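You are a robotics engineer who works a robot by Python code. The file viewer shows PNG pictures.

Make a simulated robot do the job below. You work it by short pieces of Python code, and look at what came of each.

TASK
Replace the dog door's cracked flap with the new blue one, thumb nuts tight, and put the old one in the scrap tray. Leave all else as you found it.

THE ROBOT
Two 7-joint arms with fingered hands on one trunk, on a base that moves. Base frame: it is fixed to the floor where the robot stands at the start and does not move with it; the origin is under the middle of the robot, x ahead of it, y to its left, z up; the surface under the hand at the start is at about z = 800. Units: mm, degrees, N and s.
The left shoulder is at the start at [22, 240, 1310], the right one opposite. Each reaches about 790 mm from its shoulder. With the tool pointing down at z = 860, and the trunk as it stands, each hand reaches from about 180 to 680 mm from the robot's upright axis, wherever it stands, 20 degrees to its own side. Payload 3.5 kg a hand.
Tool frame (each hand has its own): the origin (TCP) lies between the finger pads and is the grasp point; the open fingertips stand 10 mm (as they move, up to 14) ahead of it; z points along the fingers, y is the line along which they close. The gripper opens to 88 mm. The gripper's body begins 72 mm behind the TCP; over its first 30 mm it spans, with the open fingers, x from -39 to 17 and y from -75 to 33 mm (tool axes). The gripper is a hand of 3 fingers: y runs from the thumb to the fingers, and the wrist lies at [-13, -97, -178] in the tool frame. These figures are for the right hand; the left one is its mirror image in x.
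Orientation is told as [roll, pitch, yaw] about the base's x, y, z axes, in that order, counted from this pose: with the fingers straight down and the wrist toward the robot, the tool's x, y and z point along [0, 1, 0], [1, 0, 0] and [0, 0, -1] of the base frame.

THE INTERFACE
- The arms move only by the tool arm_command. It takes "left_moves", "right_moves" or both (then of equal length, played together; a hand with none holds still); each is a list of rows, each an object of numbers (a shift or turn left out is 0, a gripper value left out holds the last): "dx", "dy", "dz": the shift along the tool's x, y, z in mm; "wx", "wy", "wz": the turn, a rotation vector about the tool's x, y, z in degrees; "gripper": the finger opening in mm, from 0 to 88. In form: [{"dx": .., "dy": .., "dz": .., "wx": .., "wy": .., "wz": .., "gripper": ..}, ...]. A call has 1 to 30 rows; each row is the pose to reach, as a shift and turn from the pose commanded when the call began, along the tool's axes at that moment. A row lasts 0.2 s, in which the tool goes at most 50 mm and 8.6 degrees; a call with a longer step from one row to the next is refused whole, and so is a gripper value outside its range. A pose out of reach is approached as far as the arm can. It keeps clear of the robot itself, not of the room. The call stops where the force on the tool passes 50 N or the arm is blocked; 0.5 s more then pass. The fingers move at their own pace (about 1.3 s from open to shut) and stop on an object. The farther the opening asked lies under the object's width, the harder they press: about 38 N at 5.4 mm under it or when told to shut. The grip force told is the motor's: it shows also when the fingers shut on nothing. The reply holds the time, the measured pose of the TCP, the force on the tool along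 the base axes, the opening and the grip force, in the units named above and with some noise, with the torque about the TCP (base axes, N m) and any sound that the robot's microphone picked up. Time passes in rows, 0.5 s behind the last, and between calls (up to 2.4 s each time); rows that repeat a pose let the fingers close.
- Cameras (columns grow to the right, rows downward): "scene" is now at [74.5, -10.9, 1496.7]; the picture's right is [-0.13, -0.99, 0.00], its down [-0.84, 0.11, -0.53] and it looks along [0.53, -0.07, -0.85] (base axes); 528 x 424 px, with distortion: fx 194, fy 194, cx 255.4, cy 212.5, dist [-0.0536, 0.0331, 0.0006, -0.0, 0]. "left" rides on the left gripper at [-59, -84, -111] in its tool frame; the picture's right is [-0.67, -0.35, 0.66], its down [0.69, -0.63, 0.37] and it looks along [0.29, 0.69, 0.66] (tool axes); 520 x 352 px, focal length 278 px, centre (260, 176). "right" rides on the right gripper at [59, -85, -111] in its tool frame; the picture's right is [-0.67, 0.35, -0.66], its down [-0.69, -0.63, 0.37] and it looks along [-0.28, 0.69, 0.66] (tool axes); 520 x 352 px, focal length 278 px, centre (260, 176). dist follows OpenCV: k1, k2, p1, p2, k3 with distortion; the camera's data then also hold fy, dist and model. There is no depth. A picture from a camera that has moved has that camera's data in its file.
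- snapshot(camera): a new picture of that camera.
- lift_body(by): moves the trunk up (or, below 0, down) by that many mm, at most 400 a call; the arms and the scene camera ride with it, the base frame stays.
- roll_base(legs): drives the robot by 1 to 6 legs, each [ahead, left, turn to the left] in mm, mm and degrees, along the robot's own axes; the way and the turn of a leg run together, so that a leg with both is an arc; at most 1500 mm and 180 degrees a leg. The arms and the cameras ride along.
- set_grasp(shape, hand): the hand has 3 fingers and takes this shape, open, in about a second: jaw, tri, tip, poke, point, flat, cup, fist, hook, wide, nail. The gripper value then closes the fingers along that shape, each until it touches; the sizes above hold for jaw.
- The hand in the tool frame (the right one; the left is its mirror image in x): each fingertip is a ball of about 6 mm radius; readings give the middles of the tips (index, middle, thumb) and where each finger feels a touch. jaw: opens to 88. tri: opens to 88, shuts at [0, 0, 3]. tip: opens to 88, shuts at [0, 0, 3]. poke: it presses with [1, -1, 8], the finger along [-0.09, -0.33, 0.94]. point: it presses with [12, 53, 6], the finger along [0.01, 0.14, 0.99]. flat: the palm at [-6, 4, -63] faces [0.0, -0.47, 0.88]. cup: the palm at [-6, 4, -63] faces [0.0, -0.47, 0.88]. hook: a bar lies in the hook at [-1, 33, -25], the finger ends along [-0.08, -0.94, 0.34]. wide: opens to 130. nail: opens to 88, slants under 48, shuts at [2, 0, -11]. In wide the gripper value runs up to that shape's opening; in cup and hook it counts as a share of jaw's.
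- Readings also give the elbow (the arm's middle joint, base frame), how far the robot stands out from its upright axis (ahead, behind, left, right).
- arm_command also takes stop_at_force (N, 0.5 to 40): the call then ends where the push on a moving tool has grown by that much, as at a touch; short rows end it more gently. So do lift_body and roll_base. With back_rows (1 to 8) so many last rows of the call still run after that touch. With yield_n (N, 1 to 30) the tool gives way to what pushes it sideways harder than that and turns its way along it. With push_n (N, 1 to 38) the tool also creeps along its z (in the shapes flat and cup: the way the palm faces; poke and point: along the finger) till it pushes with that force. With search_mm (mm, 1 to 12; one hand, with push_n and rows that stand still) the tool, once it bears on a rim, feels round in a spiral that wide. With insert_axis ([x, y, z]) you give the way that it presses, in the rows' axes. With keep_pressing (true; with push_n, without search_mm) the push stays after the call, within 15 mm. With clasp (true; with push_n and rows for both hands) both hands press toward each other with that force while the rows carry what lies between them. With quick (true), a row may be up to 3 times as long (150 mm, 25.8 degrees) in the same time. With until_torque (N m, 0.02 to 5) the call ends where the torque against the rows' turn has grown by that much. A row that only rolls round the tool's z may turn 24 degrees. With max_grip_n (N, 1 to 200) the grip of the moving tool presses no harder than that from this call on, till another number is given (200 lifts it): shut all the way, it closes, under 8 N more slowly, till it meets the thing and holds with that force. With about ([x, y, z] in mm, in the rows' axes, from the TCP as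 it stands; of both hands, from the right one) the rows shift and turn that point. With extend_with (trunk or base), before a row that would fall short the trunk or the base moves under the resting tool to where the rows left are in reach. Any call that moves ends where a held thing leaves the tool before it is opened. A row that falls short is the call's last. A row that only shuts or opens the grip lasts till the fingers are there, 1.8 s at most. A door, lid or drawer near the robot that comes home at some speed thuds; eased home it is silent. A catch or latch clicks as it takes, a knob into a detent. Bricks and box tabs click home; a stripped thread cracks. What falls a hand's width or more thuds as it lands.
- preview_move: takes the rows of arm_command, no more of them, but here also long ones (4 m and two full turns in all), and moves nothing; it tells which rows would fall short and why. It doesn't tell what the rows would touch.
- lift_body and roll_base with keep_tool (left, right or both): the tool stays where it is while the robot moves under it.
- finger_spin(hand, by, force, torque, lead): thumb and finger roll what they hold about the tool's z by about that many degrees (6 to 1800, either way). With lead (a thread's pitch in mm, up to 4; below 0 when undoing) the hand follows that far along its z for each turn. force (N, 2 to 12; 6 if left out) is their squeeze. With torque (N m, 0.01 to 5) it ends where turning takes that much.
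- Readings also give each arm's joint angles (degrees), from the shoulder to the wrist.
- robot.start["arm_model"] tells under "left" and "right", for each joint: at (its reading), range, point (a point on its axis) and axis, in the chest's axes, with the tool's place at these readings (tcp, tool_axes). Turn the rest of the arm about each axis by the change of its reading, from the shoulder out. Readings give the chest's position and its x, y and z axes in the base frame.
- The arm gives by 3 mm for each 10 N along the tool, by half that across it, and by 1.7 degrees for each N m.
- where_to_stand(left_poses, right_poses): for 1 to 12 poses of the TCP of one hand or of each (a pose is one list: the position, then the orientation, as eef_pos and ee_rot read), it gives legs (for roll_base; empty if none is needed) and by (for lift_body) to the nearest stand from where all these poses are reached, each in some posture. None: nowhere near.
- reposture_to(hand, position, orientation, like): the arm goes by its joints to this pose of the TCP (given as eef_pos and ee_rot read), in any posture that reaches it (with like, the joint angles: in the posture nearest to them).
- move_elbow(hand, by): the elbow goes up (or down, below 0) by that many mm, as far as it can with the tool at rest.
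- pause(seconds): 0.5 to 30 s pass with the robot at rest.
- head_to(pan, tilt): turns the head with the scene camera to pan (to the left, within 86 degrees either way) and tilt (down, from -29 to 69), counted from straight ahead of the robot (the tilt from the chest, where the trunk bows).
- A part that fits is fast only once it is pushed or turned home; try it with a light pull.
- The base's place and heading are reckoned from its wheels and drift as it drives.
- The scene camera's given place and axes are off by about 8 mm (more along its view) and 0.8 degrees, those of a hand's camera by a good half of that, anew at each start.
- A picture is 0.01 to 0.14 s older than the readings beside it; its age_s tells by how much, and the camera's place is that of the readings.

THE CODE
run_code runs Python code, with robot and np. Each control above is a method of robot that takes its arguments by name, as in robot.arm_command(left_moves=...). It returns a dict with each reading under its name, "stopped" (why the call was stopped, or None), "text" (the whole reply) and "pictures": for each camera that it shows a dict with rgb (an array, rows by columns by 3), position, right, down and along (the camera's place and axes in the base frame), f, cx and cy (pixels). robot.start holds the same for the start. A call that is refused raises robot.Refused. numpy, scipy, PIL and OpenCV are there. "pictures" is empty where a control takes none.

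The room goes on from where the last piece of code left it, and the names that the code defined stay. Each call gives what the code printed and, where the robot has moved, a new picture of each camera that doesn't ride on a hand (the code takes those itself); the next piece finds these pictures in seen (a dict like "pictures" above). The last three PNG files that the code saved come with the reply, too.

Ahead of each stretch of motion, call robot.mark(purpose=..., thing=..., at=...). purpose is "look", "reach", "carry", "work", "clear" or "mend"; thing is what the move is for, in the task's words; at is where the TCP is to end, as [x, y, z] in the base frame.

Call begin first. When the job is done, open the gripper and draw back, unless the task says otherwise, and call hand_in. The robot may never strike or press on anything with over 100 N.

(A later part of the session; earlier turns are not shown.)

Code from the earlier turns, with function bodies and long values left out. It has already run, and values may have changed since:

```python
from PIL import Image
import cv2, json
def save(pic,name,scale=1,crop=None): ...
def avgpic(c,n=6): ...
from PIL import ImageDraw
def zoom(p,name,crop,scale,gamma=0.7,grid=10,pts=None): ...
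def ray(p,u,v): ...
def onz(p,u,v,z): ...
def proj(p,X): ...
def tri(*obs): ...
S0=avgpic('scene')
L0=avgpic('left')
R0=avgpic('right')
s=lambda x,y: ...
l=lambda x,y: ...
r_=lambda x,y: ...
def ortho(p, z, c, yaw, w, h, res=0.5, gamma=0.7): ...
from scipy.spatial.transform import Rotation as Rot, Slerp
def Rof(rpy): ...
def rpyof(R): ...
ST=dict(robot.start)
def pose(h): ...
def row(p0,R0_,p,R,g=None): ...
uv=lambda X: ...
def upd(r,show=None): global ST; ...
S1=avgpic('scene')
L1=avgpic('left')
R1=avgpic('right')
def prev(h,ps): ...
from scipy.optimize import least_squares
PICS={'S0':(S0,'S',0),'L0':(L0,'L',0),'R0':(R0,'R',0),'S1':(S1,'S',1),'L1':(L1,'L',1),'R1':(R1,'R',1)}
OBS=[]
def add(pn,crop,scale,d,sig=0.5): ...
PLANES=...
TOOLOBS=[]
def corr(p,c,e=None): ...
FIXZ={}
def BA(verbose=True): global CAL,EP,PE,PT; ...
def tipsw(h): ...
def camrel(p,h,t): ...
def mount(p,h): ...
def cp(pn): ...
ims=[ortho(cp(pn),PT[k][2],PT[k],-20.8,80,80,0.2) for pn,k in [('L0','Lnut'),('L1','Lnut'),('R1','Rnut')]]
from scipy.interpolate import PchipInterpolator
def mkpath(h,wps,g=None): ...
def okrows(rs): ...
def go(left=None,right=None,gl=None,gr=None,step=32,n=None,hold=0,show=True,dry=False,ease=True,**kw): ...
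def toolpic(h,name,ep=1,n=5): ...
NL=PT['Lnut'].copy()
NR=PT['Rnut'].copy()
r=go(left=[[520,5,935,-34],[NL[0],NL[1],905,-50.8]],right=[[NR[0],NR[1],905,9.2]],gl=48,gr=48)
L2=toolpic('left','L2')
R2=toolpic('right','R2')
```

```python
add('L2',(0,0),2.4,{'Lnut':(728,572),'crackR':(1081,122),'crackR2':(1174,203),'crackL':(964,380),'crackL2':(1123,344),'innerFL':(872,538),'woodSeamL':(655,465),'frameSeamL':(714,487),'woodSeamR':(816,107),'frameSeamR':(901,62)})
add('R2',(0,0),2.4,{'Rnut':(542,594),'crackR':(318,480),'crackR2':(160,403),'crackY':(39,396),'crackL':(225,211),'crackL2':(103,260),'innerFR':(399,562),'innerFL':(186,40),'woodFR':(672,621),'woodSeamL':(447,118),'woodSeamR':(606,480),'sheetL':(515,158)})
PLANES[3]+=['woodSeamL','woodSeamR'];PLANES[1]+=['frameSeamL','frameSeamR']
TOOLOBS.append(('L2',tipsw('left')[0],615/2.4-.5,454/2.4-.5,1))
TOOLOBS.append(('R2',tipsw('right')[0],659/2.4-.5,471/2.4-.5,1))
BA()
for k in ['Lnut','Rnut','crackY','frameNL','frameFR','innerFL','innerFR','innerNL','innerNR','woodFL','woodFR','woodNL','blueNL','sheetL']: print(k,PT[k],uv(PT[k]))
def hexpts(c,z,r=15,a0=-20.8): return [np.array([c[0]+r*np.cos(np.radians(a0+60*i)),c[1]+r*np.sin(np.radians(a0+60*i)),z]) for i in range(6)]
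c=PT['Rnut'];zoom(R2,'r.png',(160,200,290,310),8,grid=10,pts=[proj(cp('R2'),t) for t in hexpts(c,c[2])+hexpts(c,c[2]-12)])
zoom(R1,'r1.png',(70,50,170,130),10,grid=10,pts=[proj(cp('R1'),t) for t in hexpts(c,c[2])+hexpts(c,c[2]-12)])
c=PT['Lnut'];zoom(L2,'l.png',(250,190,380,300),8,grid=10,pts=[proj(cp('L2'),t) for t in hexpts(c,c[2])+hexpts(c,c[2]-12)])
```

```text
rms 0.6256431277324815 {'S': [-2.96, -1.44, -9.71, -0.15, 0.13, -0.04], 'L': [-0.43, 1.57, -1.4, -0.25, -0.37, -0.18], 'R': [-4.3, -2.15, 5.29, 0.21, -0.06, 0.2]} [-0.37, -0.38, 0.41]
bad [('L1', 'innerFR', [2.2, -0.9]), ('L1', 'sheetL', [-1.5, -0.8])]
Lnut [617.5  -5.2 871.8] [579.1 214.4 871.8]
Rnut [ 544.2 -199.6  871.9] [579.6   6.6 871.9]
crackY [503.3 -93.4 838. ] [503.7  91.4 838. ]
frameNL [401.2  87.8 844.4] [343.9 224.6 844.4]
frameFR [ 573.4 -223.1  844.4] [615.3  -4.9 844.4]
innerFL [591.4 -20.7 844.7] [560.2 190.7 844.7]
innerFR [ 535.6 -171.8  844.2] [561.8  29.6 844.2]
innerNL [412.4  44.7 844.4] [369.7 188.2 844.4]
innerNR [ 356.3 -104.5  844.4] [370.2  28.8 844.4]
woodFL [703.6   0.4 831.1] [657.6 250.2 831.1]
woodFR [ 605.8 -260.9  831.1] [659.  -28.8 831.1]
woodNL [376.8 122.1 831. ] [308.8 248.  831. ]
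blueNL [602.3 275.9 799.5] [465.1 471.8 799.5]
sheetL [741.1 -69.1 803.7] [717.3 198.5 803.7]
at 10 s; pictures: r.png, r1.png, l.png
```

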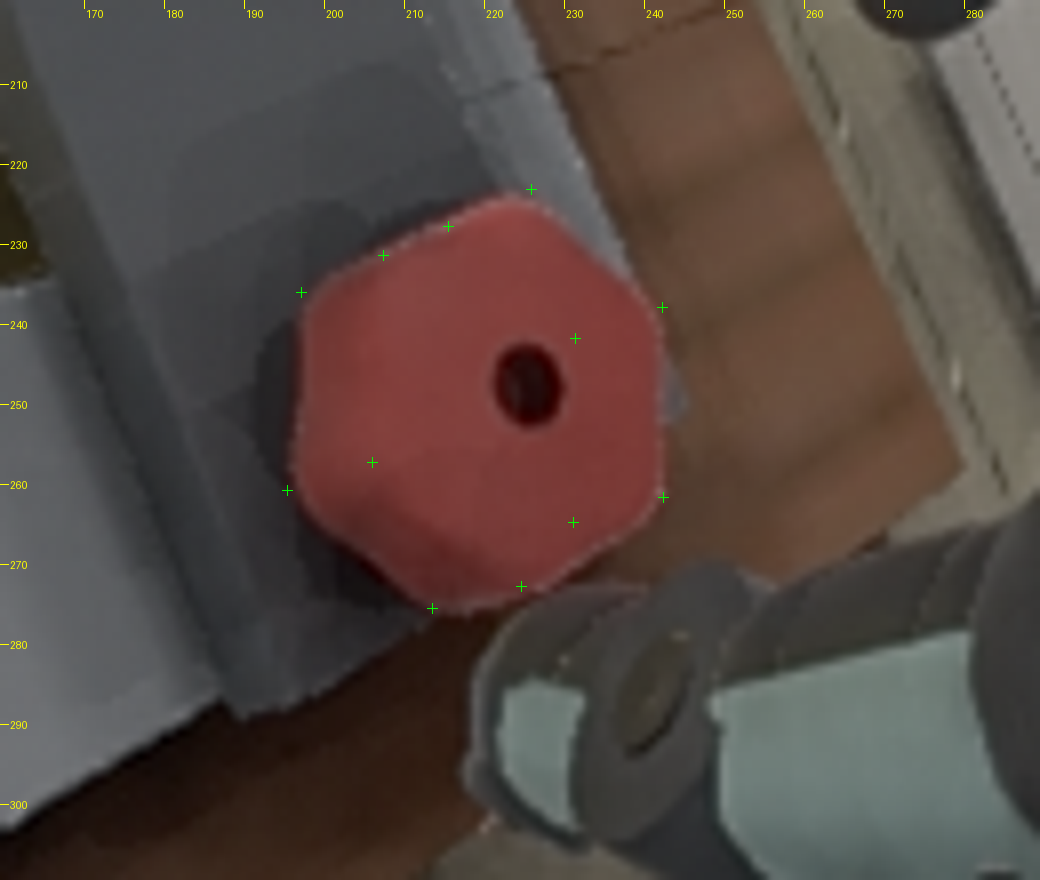

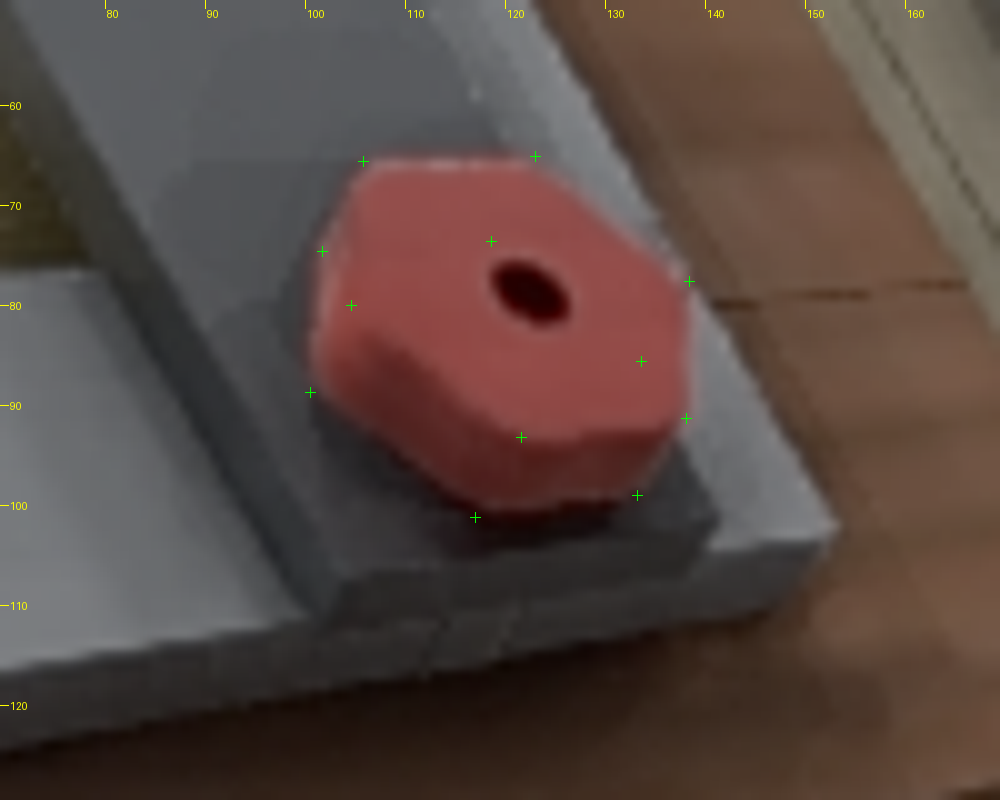

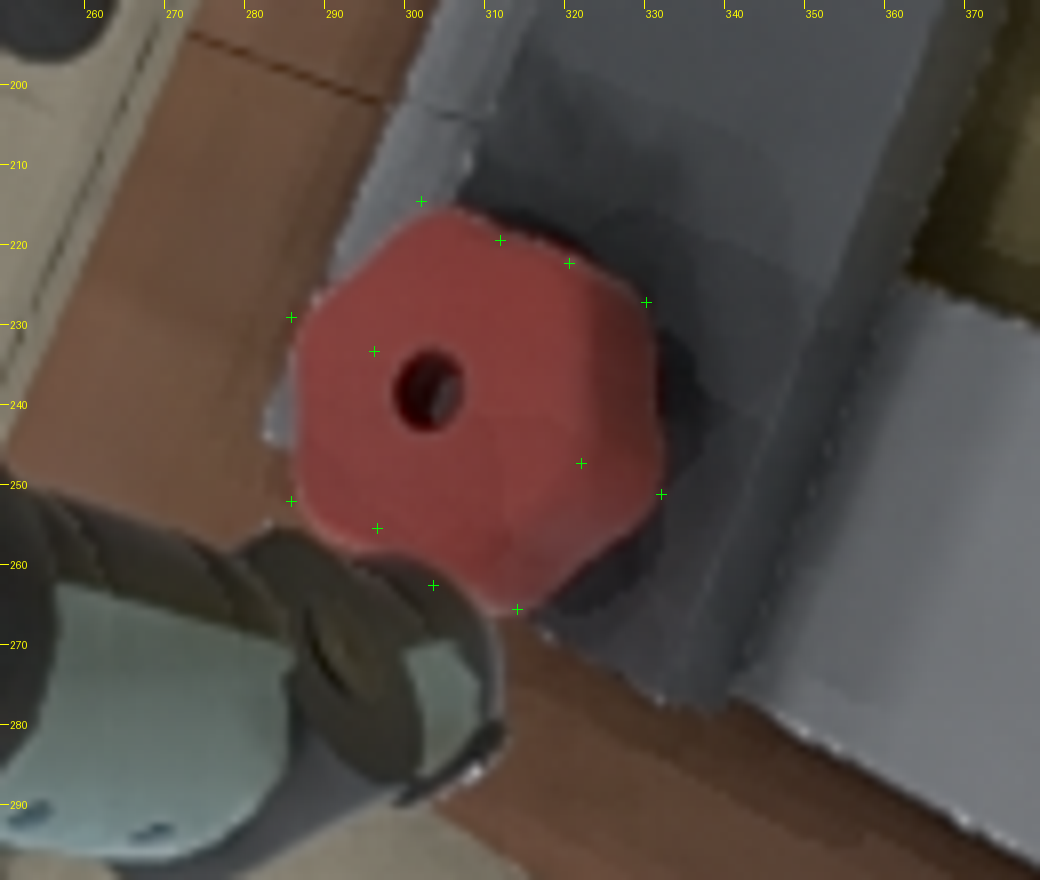

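```python
NL=PT['Lnut'].copy();NR=PT['Rnut'].copy()
r=go(left=[[NL[0],NL[1],885,-50.8],[NL[0],NL[1],868.5,-50.8]],right=[[NR[0],NR[1],885,9.2],[NR[0],NR[1],868.5,9.2]],gl=38,gr=38,n=5,stop_at_force=8)
L3=toolpic('left','L3');R3=toolpic('right','R3')
zoom(L3,'l.png',(180,120,380,300),5,grid=20,pts=[proj(cp('L3'),t) for t in tipsw('left')[::2]+[NL]])
zoom(R3,'r.png',(150,120,350,300),5,grid=20,pts=[proj(cp('R3'),t) for t in tipsw('right')[::2]+[NR]])
```

```text
time_s: 11.6 | left_eef_pos: [617.7, -3.9, 870.1] | left_ee_rot: [-0.2, 0.1, -50.8] | left_ft_force: [-0.8, 0.1, 0.2] | left_wrist_torque: [0.01, -0.03, -0.02] | left_opening: 38.6 | left_gripper_force: 0.1 | left_shape: tip | left_fingertips: [[0.0, 25.0, 2.4], [6.4, -3.1, -39.9], [0.9, -24.8, 2.0]] | right_eef_pos: [543.2, -199.3, 866.8] | right_ee_rot: [-0.2, -0.2, 9.4] | right_ft_force: [0.7, 0.1, 0.2] | right_wrist_torque: [0.01, 0.01, -0.02] | right_opening: 35.1 | right_gripper_force: 0.0 | right_shape: tip | right_fingertips: [[0.0, 23.7, 3.4], [-7.8, -3.1, -38.7], [0.2, -26.4, 3.6]] | left joints allow a turn about the tool's z of: [60.0, -130.0] | right joints allow a turn about the tool's z of: [70.0, -90.0]
at 12 s; pictures: scene, l.png, r.png
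```

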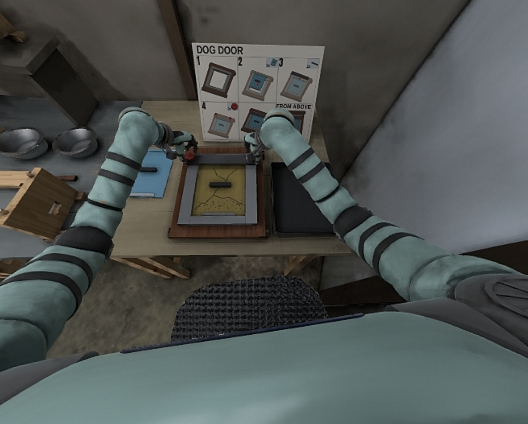

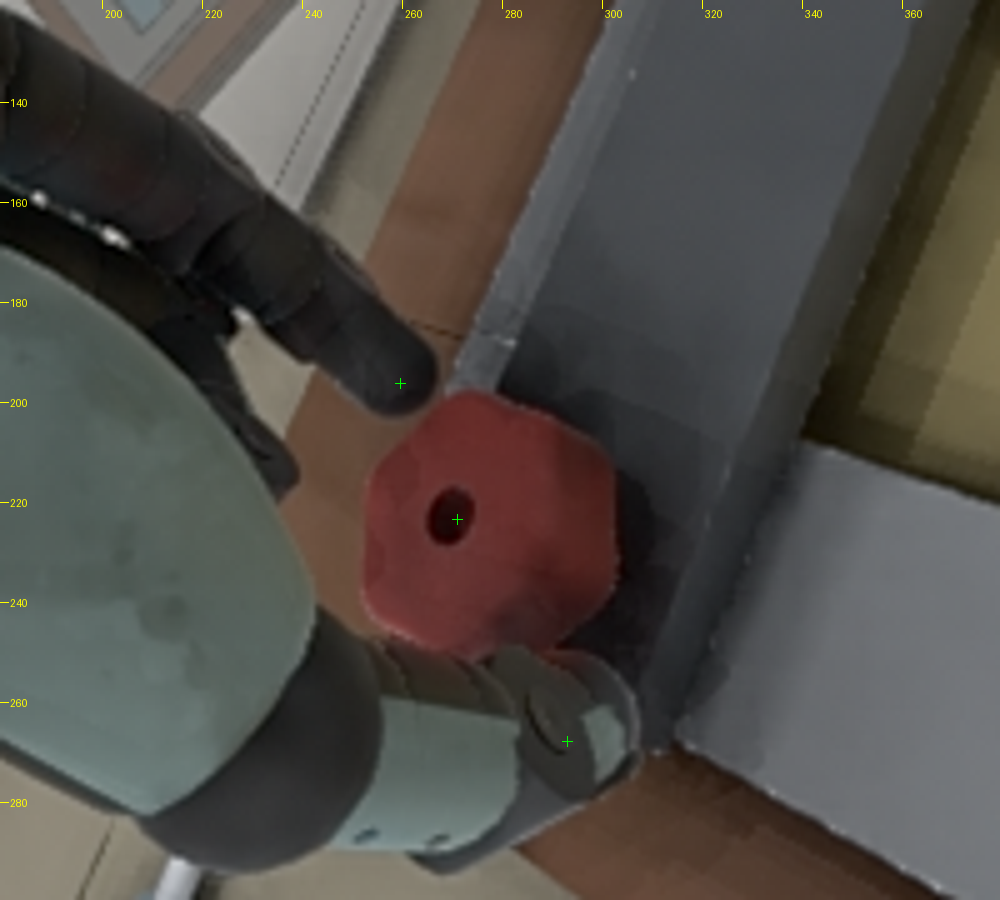

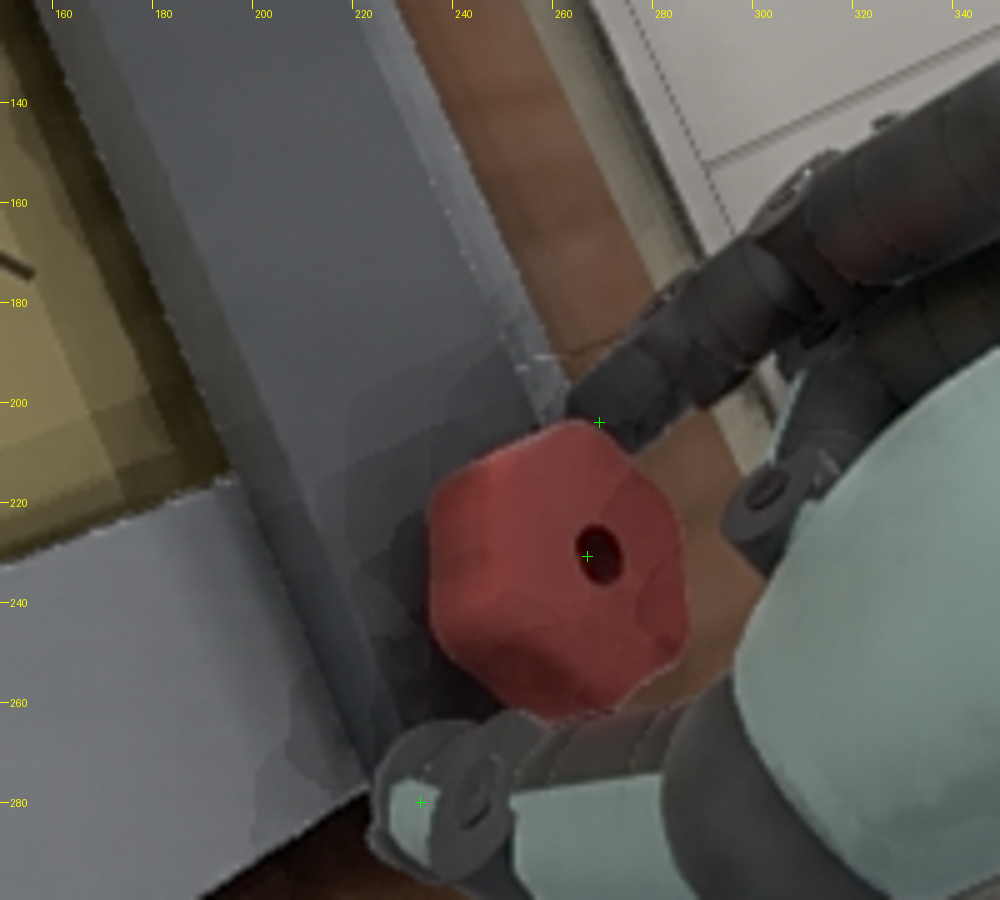

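```python
np.set_printoptions(precision=2,suppress=True)
for h in ['left','right']:
    for i in range(4):
        r=robot.snapshot(camera=h);p=r['pictures'][h];print(h,p['position'],p['along']*100,p['age_s'])
    print(mount(p,h)[0])
print(r['text'],r['taken'])
for pn,h in [('L3','left'),('R3','right')]: print(pn,PICS[pn][0]['position'])
r=robot.preview_move(left_moves=[{'dz':0}],right_moves=[{'dz':0}]);print(r.keys());print(r['text'])
print(tipsw('left'),tipsw('right'))
```

```text
left [520.3  23.  982.7] [ 65.77 -35.88 -66.24] 0.055
left [520.3  23.  982.7] [ 65.77 -35.88 -66.24] 0.055
left [520.3  23.  982.7] [ 65.77 -35.88 -66.24] 0.055
left [520.3  23.  982.7] [ 65.77 -35.88 -66.24] 0.055
[ -58.87  -82.6  -112.25]
right [ 450.  -155.4  978. ] [ 73.39 -17.21 -65.71] 0.049
right [ 450.  -155.4  978. ] [ 73.39 -17.21 -65.71] 0.049
right [ 450.  -155.4  978. ] [ 73.39 -17.21 -65.71] 0.049
right [ 450.  -155.4  978. ] [ 73.39 -17.21 -65.71] 0.049
[  58.14  -84.39 -111.7 ]
taken 
L3 [520.3  23.  982.7]
R3 [ 450.  -155.4  978. ]
dict_keys(['stopped', 'text', 'every row is in reach', 'left fingertips at the last pose, as now bent (base frame)', 'right fingertips at the last pose, as now bent (base frame)', 'pictures'])
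every row is in reach
left fingertips at the last pose, as now bent (base frame): [[634.0, -24.0, 867.0], [622.0, 2.0, 910.0], [602.0, 15.0, 868.0]]
right fingertips at the last pose, as now bent (base frame): [[567.0, -196.0, 864.0], [542.0, -208.0, 907.0], [518.0, -204.0, 865.0]]
[array([633.49, -23.28, 867.66]), array([620.85,   2.58, 909.98]), array([602.72,  15.89, 868.14])] [array([ 566.6 , -195.44,  863.48]), array([ 541.26, -207.39,  905.52]), array([ 517.14, -203.42,  863.11])]
at 12 s; pictures: scene
```

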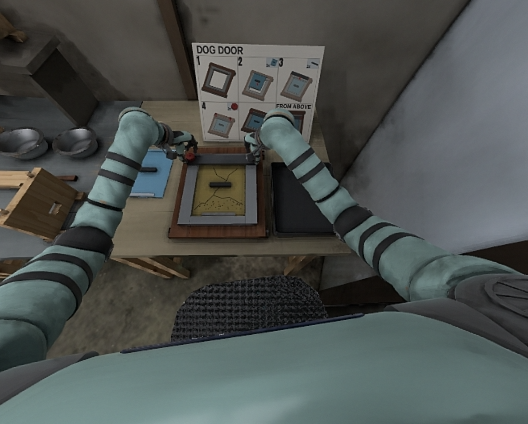

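```python
print(L3['position']-L2['position'],R3['position']-R2['position'])
print('cmd',np.array([NL[0],NL[1],868.5])-[615.8,-6,905.1],np.array([NR[0],NR[1],868.5])-[543.4,-197.6,907.1])
H={'L0':([390.4,108.3,1057.3],[0,.1,0]),'L1':([405.3,11,928],[0,-.1,-14.1]),'L2':([615.8,-6,905.1],[-.2,0,-50.9]),'L3':([617.7,-3.9,870.1],[-.2,.1,-50.8]),
'R0':([447.6,-338,964],[0,.1,.1]),'R1':([452.6,-329.8,966],[0,0,.8]),'R2':([543.4,-197.6,907.1],[.1,.1,9.3]),'R3':([543.2,-199.3,866.8],[-.2,-.2,9.4])}
MS={'L':[],'R':[]}
for k,(P_,e) in H.items():
    p=PICS[k][0];M=np.array([p['right'],p['down'],p['along']]).T;R_=Rof(e)
    MS[k[0]].append((R_.T@(p['position']-P_),R_.T@M))
    print(k,MS[k[0]][-1][0],Rot.from_matrix(R_.T@M).as_rotvec(degrees=True))
a1=robot.snapshot(camera='left')['pictures']['left']['rgb'];a2=robot.snapshot(camera='left')['pictures']['left']['rgb'];print(np.abs(a1.astype(int)-a2).mean())
```

```text
[  1.9   0.3 -34.2] [  1.4  -1.4 -40.5]
cmd [  1.68   0.83 -36.6 ] [  0.81  -2.05 -38.6 ]
L0 [ -58.6   -84.39 -111.45] [ -41.6   -47.02 -130.68]
L1 [ -60.49  -84.21 -111.65] [ -41.58  -46.56 -130.79]
L2 [ -57.88  -83.7  -111.6 ] [ -41.66  -46.73 -130.96]
L3 [ -58.87  -82.6  -112.25] [ -41.58  -46.9  -130.8 ]
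R0 [  59.45  -83.29 -110.05] [-41.61  46.9  130.95]
R1 [  57.47  -83.31 -110.9 ] [-41.49  46.84 130.69]
R2 [  58.54  -86.7  -111.15] [-41.57  46.81 130.77]
R3 [  58.14  -84.39 -111.7 ] [-41.71  46.75 130.84]
2.3363272144522145
at 12 s; pictures: none, as the robot has not moved
```

```python
np.set_printoptions(precision=1,suppress=True)
MOUNT={}
for c,h in [('L','left'),('R','right')]:
    MOUNT[h]=(np.array([-59,-84.2,-111.2]) if c=='L' else np.array([58.7,-84.5,-111.]),Rot.from_matrix([m[1] for m in MS[c]]).mean().as_matrix())
def campose(h):
    p=robot.snapshot(camera=h)['pictures'][h];M=np.array([p['right'],p['down'],p['along']]).T
    R_=M@MOUNT[h][1].T;return p['position']-R_@MOUNT[h][0],R_
robot.mark(purpose='work',thing='right thumb nut',at=[float(NR[0]),float(NR[1]),880])
r=upd(robot.finger_spin(hand='right',by=-720,force=9,lead=-1.0),'right')
R4=toolpic('right','R4');print(campose('right')[0])
zoom(R4,'r.png',(150,120,350,300),5,grid=20,pts=[proj(cp('R4'),t) for t in tipsw('right')[::2]+[NR,NR+[0,0,5]]])
```

```text
time_s: 80.5 | right_eef_pos: [544.7, -197.5, 869.8] | right_ee_rot: [0.1, -0.2, 79.4] | right_ft_force: [-0.8, 0.2, 0.1] | right_mean force: [-0.53, -0.23, -0.27] | right_wrist_torque: [0.0, -0.01, 0.0] | right_opening: 28.9 | right_gripper_force: 0.0 | right_shape: tip | right_fingertips: [[0.2, 22.0, 3.7], [-7.3, -3.6, -40.5], [0.8, -22.6, 3.2]] | fingers rolled: -610.0 | strokes: 7
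[ 543.5 -197.3  870.4]
at 81 s; pictures: scene, r.png
```

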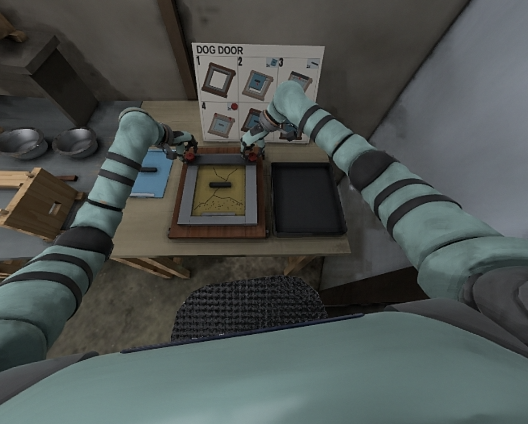

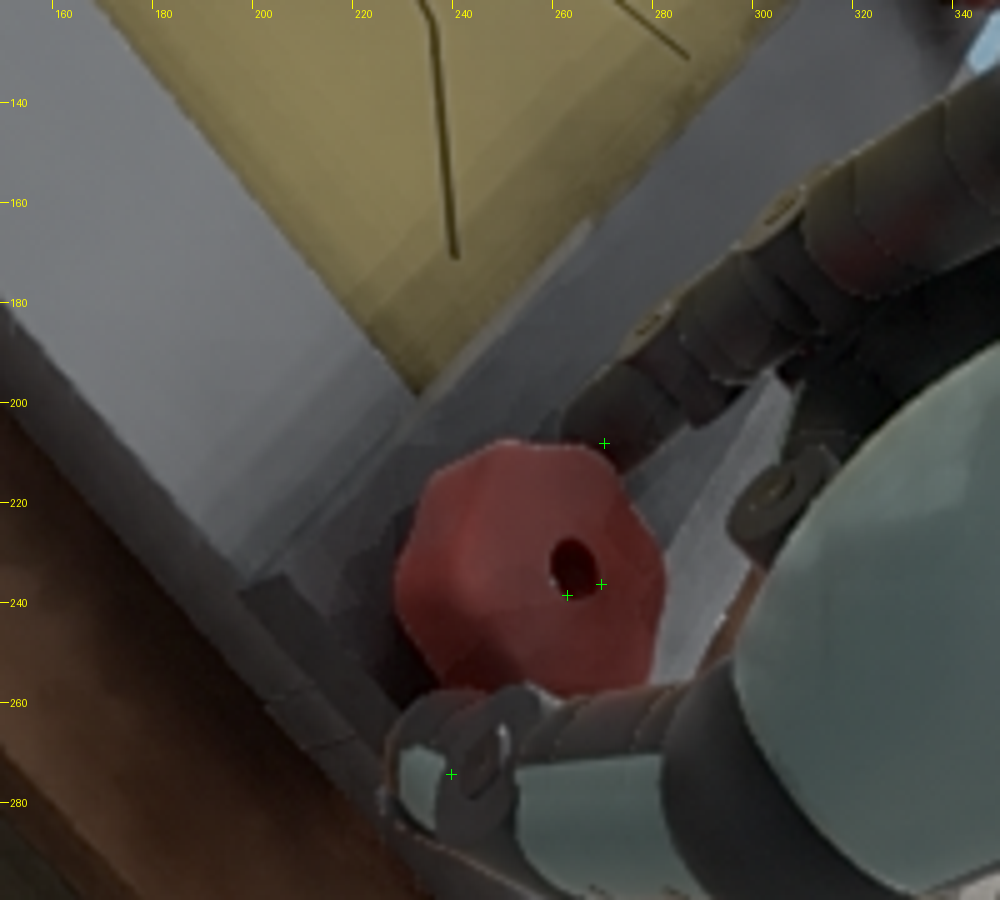

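```python
print(r['text'])
zoom(R4,'r.png',(0,0,520,352),2.4,grid=20,pts=[proj(cp('R4'),PT[k]) for k in PT])
```

```text
time_s: 80.5
left_eef_pos: [617.8, -4.2, 869.6]
left_ee_rot: [-0.2, 0.0, -50.9]
left_ft_force: [0.3, -0.1, 0.2]
left_mean force: [0.01, 0.14, -0.14]
left_wrist_torque: [0.0, 0.0, 0.0]
left_opening: 38.6
left_gripper_force: 0.1
left_shape: tip
left_fingertips: [[0.0, 25.0, 2.4], [6.4, -3.1, -39.9], [0.9, -24.8, 2.0]]
left_joint angles: [45.6, 24.0, -17.6, 79.8, 67.0, -86.3, 14.7]
left_elbow: [342.6, 244.5, 979.1]
right_eef_pos: [544.7, -197.5, 869.8]
right_ee_rot: [0.1, -0.2, 79.4]
right_ft_force: [-0.8, 0.2, 0.1]
right_mean force: [-0.53, -0.23, -0.27]
right_wrist_torque: [0.0, -0.01, 0.0]
right_opening: 28.9
right_gripper_force: 0.0
right_shape: tip
right_fingertips: [[0.2, 22.0, 3.7], [-7.3, -3.6, -40.5], [0.8, -22.6, 3.2]]
right_joint angles: [65.3, 23.5, -39.8, 53.2, 112.8, -90.9, -39.4]
right_elbow: [255.9, -352.7, 1056.4]
trunk travel left (down, up): [-253.0, 202.0]
robot x, y, heading: [0.4, -0.8, -14.1]
stands out: [654.0, 248.0, 394.0, 360.0]
chest position: [8.0, -2.3, 1175.7]
chest axes: [[0.9638, -0.2418, -0.1127], [0.2433, 0.9699, -0.0002], [0.1094, -0.0272, 0.9936]]
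head pan, tilt: [-7.4, 56.9]
fingers rolled: -610.0
strokes: 7
at 81 s; pictures: r.png
```

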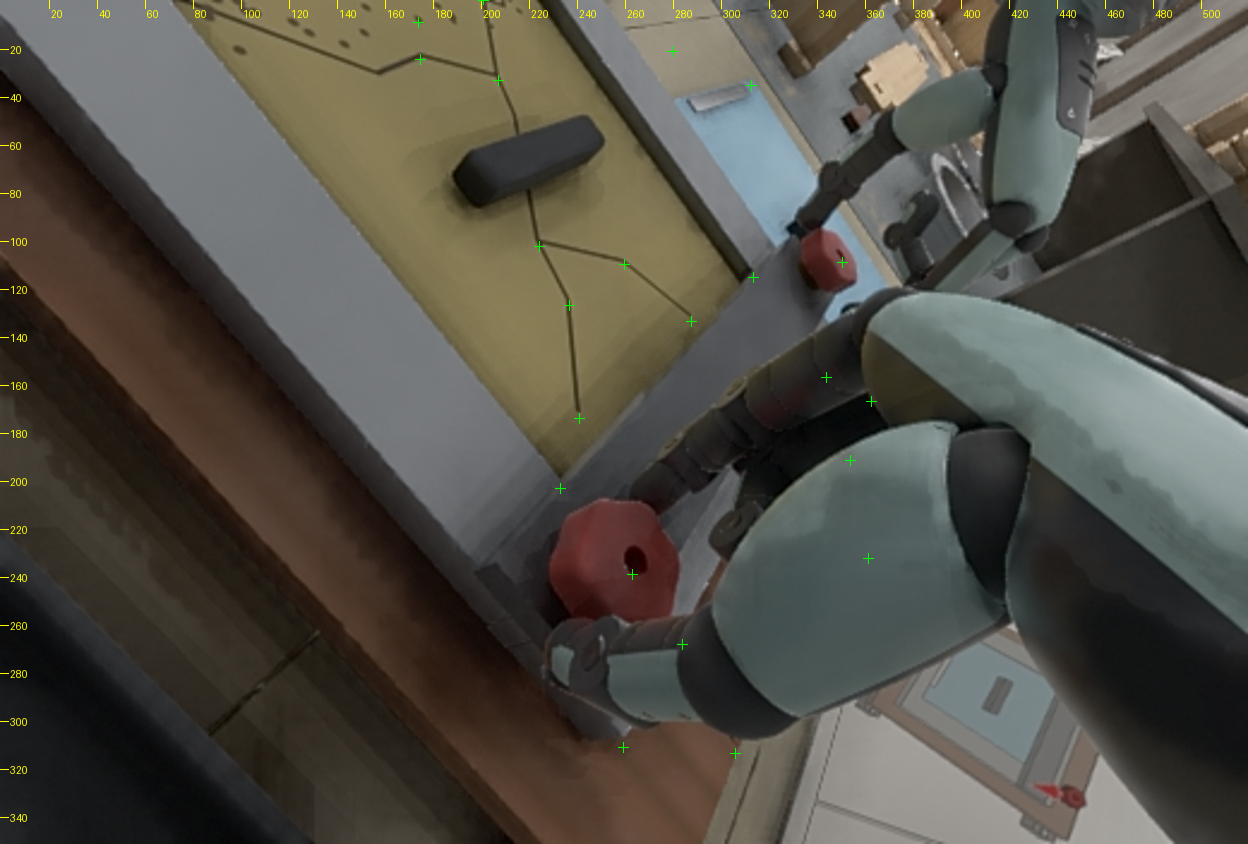

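```python
import time
src=None
add('R4',(0,0),2.4,{'crackR':(578,412),'crackR2':(569,300),'crackY':(538,241),'crackL':(691,316),'crackL2':(624,260),'crack2':(497,74),'crack3':(420,55),'Lnut':(842,255)})
add('R4',(150,120),5,{'innerFR':(420,399)},1.0)
add('L3',(180,120),5,{'Lnut':(450,516),'innerFL':(803,437)});add('R3',(150,120),5,{'Rnut':(599,554),'innerFR':(238,476),'crackR':(33,277)})
def BA(verbose=True):
    global CAL,PT,EP,PE
    names=sorted({o[1] for o in OBS});pn=[k for k in PICS if any(o[0]==k for o in OBS)]
    init=[]
    for n in names:
        if n in PT: init.append(PT[n]);continue
        o=[o for o in OBS if o[1]==n][0];init.append(onz(PICS[o[0]][0],o[2],o[3],840))
    x0=np.r_[CAL['S'],CAL['L'],CAL['R'],EP,np.ravel([PE.get(k,np.zeros(6)) for k in pn]),np.ravel(init)];o0=21+6*len(pn)
    def un(x): return {k:x[6*i:6*i+6] for i,k in enumerate('SLR')},x[18:21],{k:x[21+6*i:27+6*i] for i,k in enumerate(pn)},{n:x[o0+3*i:o0+3+3*i] for i,n in enumerate(names)}
    grp={k:[i for i,o in enumerate(OBS) if o[0]==k] for k in pn}
    UV=np.array([o[2:4] for o in OBS]);SG=np.array([o[4] for o in OBS])[:,None];IX=np.array([names.index(o[1]) for o in OBS])
    def res(x):
        C,e,pe,X=un(x);XA=x[o0:].reshape(-1,3);out=np.zeros((len(OBS),2))
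        for k in pn:
            p,c,ep=PICS[k];out[grp[k]]=proj(corr(p,C[c]+pe[k],e if ep==0 else None),XA[IX[grp[k]]]).T
        r=[(out-UV)/SG]
        for k,Xw,u,v,sg in TOOLOBS: r.append((proj(corr(PICS[k][0],C[PICS[k][1]]),Xw)-[u,v])/(sg*1.5))
        r+= [C['S']/[4,4,7,.5,.5,.5],C['L']/[2.5,2.5,4,.3,.3,.3],C['R']/[2.5,2.5,4,.3,.3,.3],e/[2,2,.4]]
        r+= [pe[k]/[.7,.7,.7,.08,.08,.08] for k in pn]
        for pl in PLANES:
            z=np.array([X[n][2] for n in pl if n in X]); 
            if len(z): r.append((z-z.mean())/0.4)
        for n,(z,sg) in FIXZ.items():
            if n in X: r.append([(X[n][2]-z)/sg])
        r.append((XA[:,2]-830)/200)
        return np.concatenate([np.ravel(a) for a in r])
    sol=least_squares(res,x0,loss='soft_l1',f_scale=1.5,x_scale='jac',max_nfev=25)
    CAL,EP,PE,PT=un(sol.x)
    rr=res(sol.x)[:2*len(OBS)].reshape(-1,2)
    if verbose:
        print('rms',np.sqrt((rr**2).mean()),{k:np.round(v,2).tolist() for k,v in CAL.items()},np.round(EP,2).tolist())
        print('bad',[(o[0],o[1],np.round(q*o[4],1).tolist()) for o,q in zip(OBS,rr) if np.linalg.norm(q)>2.5])
    return PT
BA()
print({k:np.round(v[:3],1).tolist() for k,v in PE.items()})
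for k in ['Lnut','Rnut','crackY','frameNL','frameFR','innerFL','innerFR','innerNL','innerNR','woodFL','woodFR','woodNL','blueNL','sheetL']: print(k,PT[k],uv(PT[k]))
def zonaxis(pn,u,v,c):
    o,d=ray(cp(pn),u,v);t=(np.array(c[:2])-o[:2])@d[:2]/(d[:2]@d[:2]);X=o+t*d;return X,np.linalg.norm(X[:2]-c[:2])
print(zonaxis('R4',150+573/5-.5,120+569/5-.5,PT['Rnut']))
```

```text
rms 0.579499738773666 {'S': [-2.91, -1.33, -9.77, -0.13, 0.14, 0.02], 'L': [-0.16, 1.66, -2.02, -0.12, -0.42, -0.17], 'R': [-4.45, -2.41, 3.73, 0.1, -0.02, 0.29]} [-0.48, -0.2, 0.42]
bad [('L1', 'innerFR', [2.1, -1.3]), ('L1', 'sheetL', [-1.2, -0.6])]
{'S0': [0.0, 0.0, -0.1], 'L0': [0.1, 0.1, -0.1], 'R0': [0.3, -0.2, -0.2], 'S1': [-0.1, -0.1, 0.0], 'L1': [-0.4, 0.6, -0.6], 'R1': [-0.3, -0.3, -0.3], 'L2': [0.5, -0.5, 0.4], 'R2': [1.1, -0.2, 0.7], 'L3': [0.7, -0.2, 0.0], 'R3': [-0.7, 0.0, -0.0], 'R4': [0.4, 0.5, 0.2]}
Lnut [615.7  -5.4 873.9] [577.5 213.6 873.9]
Rnut [ 542.9 -199.3  873.7] [578.3   6.5 873.7]
crackY [502.5 -93.3 839.3] [502.9  91.2 839.3]
frameNL [400.5  87.5 846.4] [343.3 224.  846.4]
frameFR [ 571.9 -222.8  846.3] [613.7  -5.2 846.3]
innerFL [590.3 -21.  846.4] [559.3 189.9 846.4]
innerFR [ 534.5 -171.7  846.3] [560.6  29.3 846.3]
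innerNL [411.7  44.5 846.3] [369.  187.8 846.3]
innerNR [ 355.5 -104.3  846.3] [369.4  28.8 846.3]
woodFL [702.6   0.  832.6] [656.8 249.5 832.6]
woodFR [ 604.5 -260.6  832.6] [657.7 -29.  832.6]
woodNL [376.3 121.7 832.5] [308.6 247.4 832.5]
blueNL [601.4 274.8 801.5] [464.6 470.5 801.5]
sheetL [740.1 -69.5 805. ] [716.6 197.8 805. ]
(array([ 542.8, -199.1,  874.7]), np.float64(0.21769767317646188))
at 81 s; pictures: none, as the robot has not moved
```

```python
t0=time.time()
r=upd(robot.finger_spin(hand='right',by=-1800,force=9,lead=-1.0),'right');print(time.time()-t0)
print([k for k in r.keys() if not k.startswith(('left','right'))])
R5=toolpic('right','R5');print(campose('right')[0])
zoom(R5,'r.png',(0,0,520,352),2.4,grid=20,pts=[proj(cp('R5'),t) for t in [PT[k] for k in PT]+[PT['Rnut']+[0,0,5]]])
zoom(R5,'r2.png',(170,140,350,300),5,grid=20,pts=[proj(cp('R5'),t) for t in tipsw('right')[::2]+[PT['Rnut'],PT['Rnut']+[0,0,5]]])
```

```text
time_s: 148.6 | right_eef_pos: [544.3, -198.2, 872.1] | right_ee_rot: [0.6, -1.8, 79.5] | right_ft_force: [0.3, 0.0, 0.1] | right_mean force: [0.16, 0.06, -0.05] | right_wrist_torque: [0.01, 0.02, 0.0] | right_opening: 30.4 | right_gripper_force: 0.0 | right_shape: tip | right_fingertips: [[0.0, 20.2, 3.4], [-7.2, -3.8, -39.8], [0.1, -21.4, 2.7]] | fingers rolled: -540.0 | strokes: 7
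74.98099207878113
['stopped', 'text', 'time_s', 'trunk travel left (down, up)', 'robot x, y, heading', 'stands out', 'chest position', 'chest axes', 'head pan, tilt', 'fingers rolled', 'strokes', 'pictures']
[ 543.4 -199.7  871.8]
at 149 s; pictures: scene, r.png, r2.png
```

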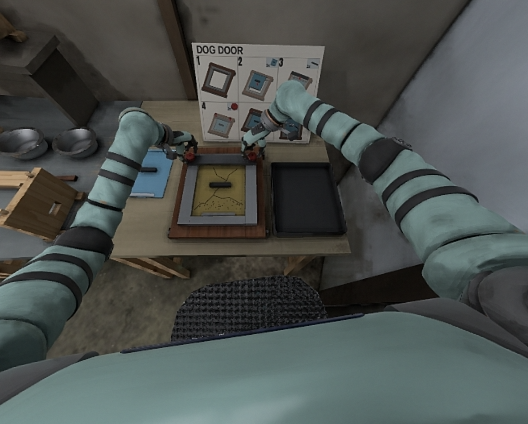

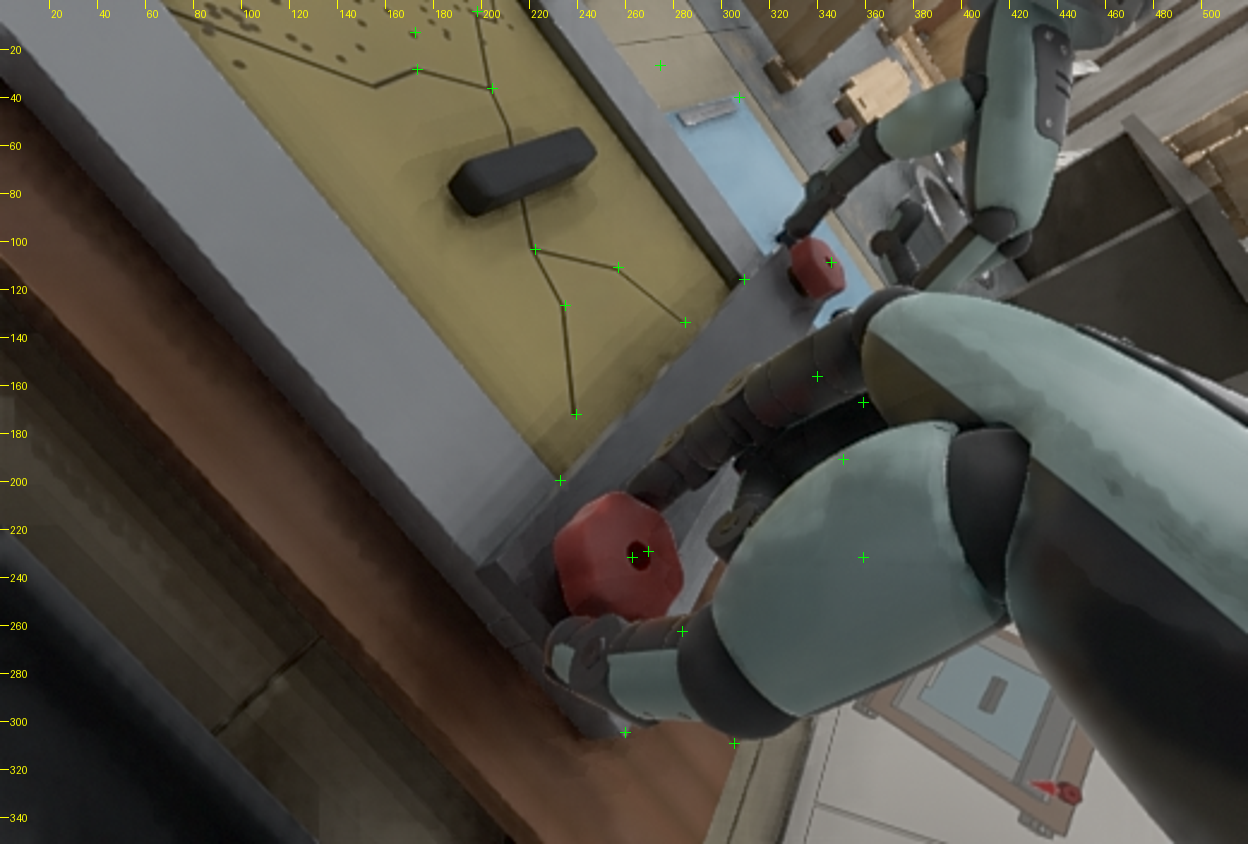

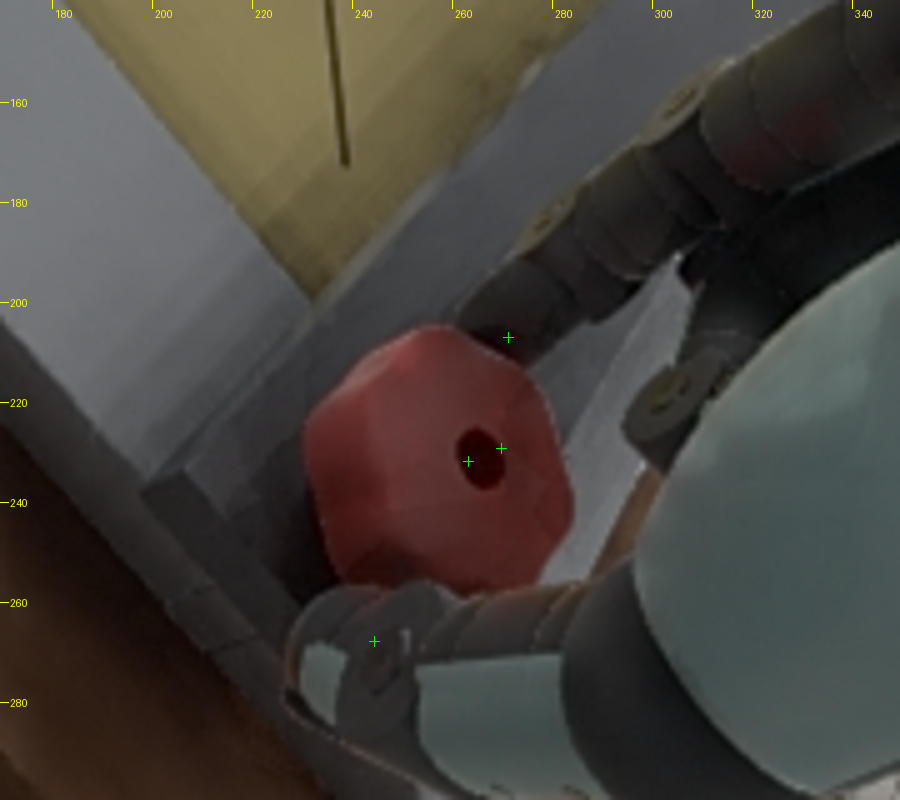

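```python
def redmask(p):
    a=np.asarray(p['rgb'],float);return (a[...,0]>1.6*a[...,1])&(a[...,0]>1.6*a[...,2])&(a[...,0]>25)
from scipy import ndimage as ndi
def holepx(p,guess,rad=12):
    a=np.asarray(p['rgb'],float)[...,0];u0,v0=np.round(guess).astype(int)
    w=a[v0-rad:v0+rad+1,u0-rad:u0+rad+1];sm=ndi.gaussian_filter(w,1.5)
    iy,ix=np.unravel_index(np.argmin(sm),sm.shape);hi=np.percentile(w,70);lo=sm[iy,ix]
    lab,_=ndi.label(w<(hi+lo)/2);m=lab==lab[iy,ix];m=ndi.binary_fill_holes(m)
    pts=np.argwhere(m)[:,::-1].astype(np.int32);hull=cv2.convexHull(pts);M=cv2.moments(hull)
    return np.array([u0-rad+M['m10']/M['m00'],v0-rad+M['m01']/M['m00']]),m.sum()
def nutview(pn,c,name=None):
    im=ortho(cp(pn),c[2],c,0,60,60,0.125);im=Image.fromarray(im);d=ImageDraw.Draw(im)
    for a_ in range(0,360,10):
        x=240-np.sin(np.radians(a_))*np.array([150,160]);y=240-np.cos(np.radians(a_))*np.array([150,160]);d.line([(x[0],y[0]),(x[1],y[1])],fill=(255,255,0))
        if a_%30==0: d.text((240-np.sin(np.radians(a_))*175-8,240-np.cos(np.radians(a_))*175-5),str(a_ if a_<=180 else a_-360),fill=(255,255,0))
    return np.array(im)
ims=[]
for pn in ['R3','R4','R5']:
    hp,n=holepx(PICS[pn][0],proj(cp(pn),PT['Rnut']+[0,0,1]));X,e=zonaxis(pn,*hp,PT['Rnut']);print(pn,hp,n,X,e)
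    ims.append(nutview(pn,X))
Image.fromarray(np.hstack(ims)).save('n.png')
NL=PT['Lnut'].copy();NR=PT['Rnut'].copy()
prev('right',[[NR[0],NR[1],873,0,0,y] for y in [70,40,10,-20,-50,-65]])
prev('left',[[NL[0],NL[1],870,0,0,y] for y in [-80,-111,-80,-50,-20,9]])
print(ST['right_joint angles'],ST['right_elbow'],ST['chest position'])
```

```text
R3 [269.5 230.5] 88 [ 542.9 -199.4  873.8] 0.08117261305392996
R4 [264.4 233.6] 90 [ 542.9 -199.3  874.8] 0.03212064785797423
R5 [265.7 231.3] 93 [ 543.1 -199.5  875.6] 0.2526537733170281
right [np.float64(542.9143182058302), np.float64(-199.28144976099028), 873, 0, 0, -65] every row is in reach
left [np.float64(615.6963867968188), np.float64(-5.398348423849718), 870, 0, 0, 9] every row is in reach
[69.5, 28.2, -53.2, 52.8, 124.3, -82.6, -44.2] [259.5, -368.7, 1079.0] [8.0, -2.3, 1175.7]
at 149 s; pictures: scene, n.png
```

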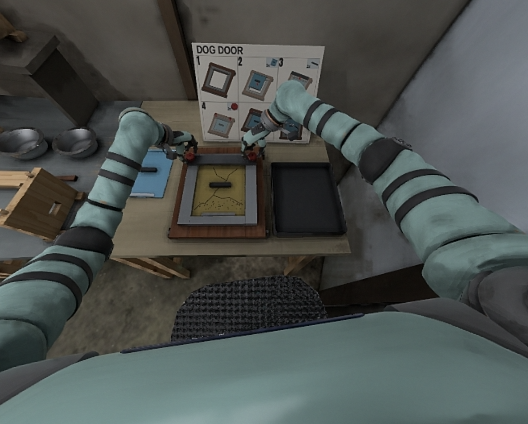

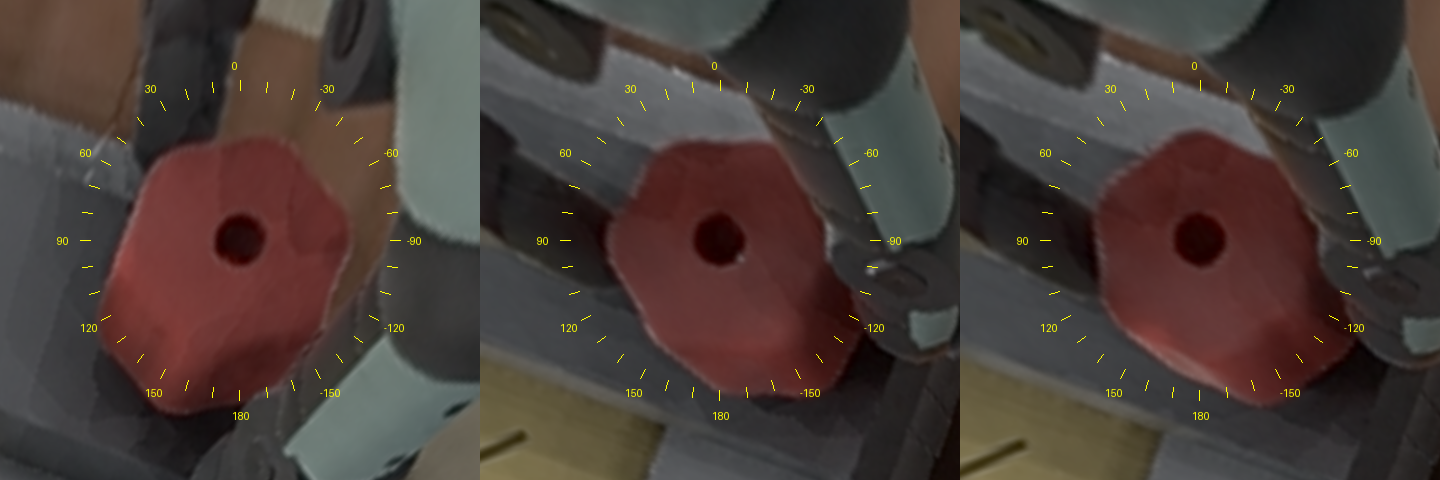

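```python
def ptips(h,**rw):
    r=robot.preview_move(**{h+'_moves':[rw or {'dz':0}]})
    return np.array(r[h+' fingertips at the last pose, as now bent (base frame)'],float)
def cmdpose(h):
    # pose that rows are counted from, found from previews (nothing moves)
    T=np.array(ST[h+'_fingertips'],float)
    sh=np.array([[0,0,0],[0.3,0.5,-0.4],[150.2,0.4,-60.3],[-150.4,0.1,-60.6],[0.6,150.3,-60.1],[0.2,-150.7,-60.8],[0.4,0.2,-200.5]])
    A=[];B=[]
    for d in sh:
        W=ptips(h,dx=float(d[0]),dy=float(d[1]),dz=float(d[2]));A.append(T.mean(0)+d);B.append(W.mean(0))
    A=np.array(A);B=np.array(B);R_=Rot.align_vectors(B-B.mean(0),A-A.mean(0))[0].as_matrix()
    return B.mean(0)-R_@A.mean(0),R_
t0=time.time()
for h in ['left','right']:
    p,R_=cmdpose(h);pc,Rc=campose(h)
    print(h,'cmd',p,np.round(rpyof(R_),2).tolist(),'meas',pose(h)[0],ST[h+'_ee_rot'],'cam',pc,rpyof(Rc))
print(time.time()-t0)
```

```text
left cmd [618.   -4.7 870. ] [-0.13, 0.03, -50.76] meas [617.8  -4.3 869.6] [-0.2, 0.0, -50.9] cam [619.5  -5.6 871.2] [ -0.2  -0.1 -50.8]
right cmd [ 543.4 -198.8  872.7] [0.43, -1.85, 79.51] meas [ 544.3 -198.2  872.1] [0.6, -1.8, 79.5] cam [ 543.4 -199.7  871.8] [ 0.7 -1.8 79.6]
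3.6124613285064697
at 149 s; pictures: scene
```

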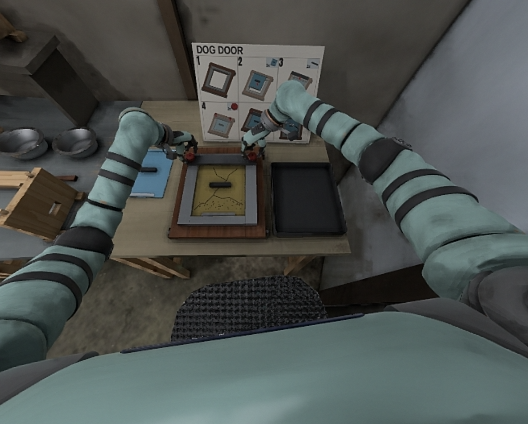

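```python
def play(seq,show=True,**kw):
    # seq: {hand:[(pos,rpy,grip or None),...]} absolute poses, one per row
    mv={}
    for h,rows in seq.items():
        p0,R0_=cmdpose(h);mv[h+'_moves']=[row(p0,R0_,p,Rof(e),g) for p,e,g in rows]
    r=robot.arm_command(**mv,**kw)
    return upd(r,(('both' if len(seq)==2 else list(seq)[0]) if show else None))
def ease(n,k=0.5): 
    t=np.arange(1,n+1)/n;return (1-k)*t+k*(1-np.cos(np.pi*t))/2
def back_rows(c,z,y0,y1,n=7,op=40):
    P_=[c[0],c[1],z]
    return [(P_,[0,0,y0],op)]+[(P_,[0,0,y0+(y1-y0)*t],op) for t in ease(n,0.4)]
def turn_rows(c,z,y0,y1,n=10,pull=1.3):
    P_=[c[0],c[1],z];Q=[c[0],c[1],z+pull]
    return [(P_,[0,0,y0],0),(Q,[0,0,y0],0)]+[(Q,[0,0,y0+(y1-y0)*t],0) for t in ease(n,0.4)]
robot.mark(purpose='work',thing='right thumb nut',at=[float(NR[0]),float(NR[1]),880])
r=play({'right':back_rows(NR,872.6,79.5,-28,6)+turn_rows(NR,872.6,-28,62,8)},max_grip_n=14)
R6=toolpic('right','R6');print(campose('right')[0],cmdpose('right')[0])
hp,n=holepx(R6,proj(cp('R6'),PT['Rnut']+[0,0,2]));X,e=zonaxis('R6',*hp,PT['Rnut']);print(X,e)
Image.fromarray(nutview('R6',X)).save('n.png')
zoom(R6,'r.png',(0,0,520,352),2.4,grid=20,pts=[proj(cp('R6'),t) for t in [PT[k] for k in PT]])
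```

```text
time_s: 153.6 | right_eef_pos: [542.5, -199.9, 872.8] | right_ee_rot: [0.2, -0.2, 62.1] | right_ft_force: [1.2, -1.5, -1.5] | right_wrist_torque: [0.04, 0.0, -0.02] | right_opening: 23.2 | right_gripper_force: 14.0 | right_shape: tip | right_fingertips: [[0.2, 18.5, 2.3], [-7.3, -1.6, -49.7], [0.6, -18.0, 2.6]] | right_touch: [[0.6, 14.6, 3.1], -, [-0.1, -14.2, 2.4]] | right joints allow a turn about the tool's z of: [140.0, -40.0]
[ 543.  -199.7  874.5] [ 542.6 -200.   873.5]
[ 543.  -199.4  878. ] 0.14746858532598187
at 154 s; pictures: scene, n.png, r.png
```

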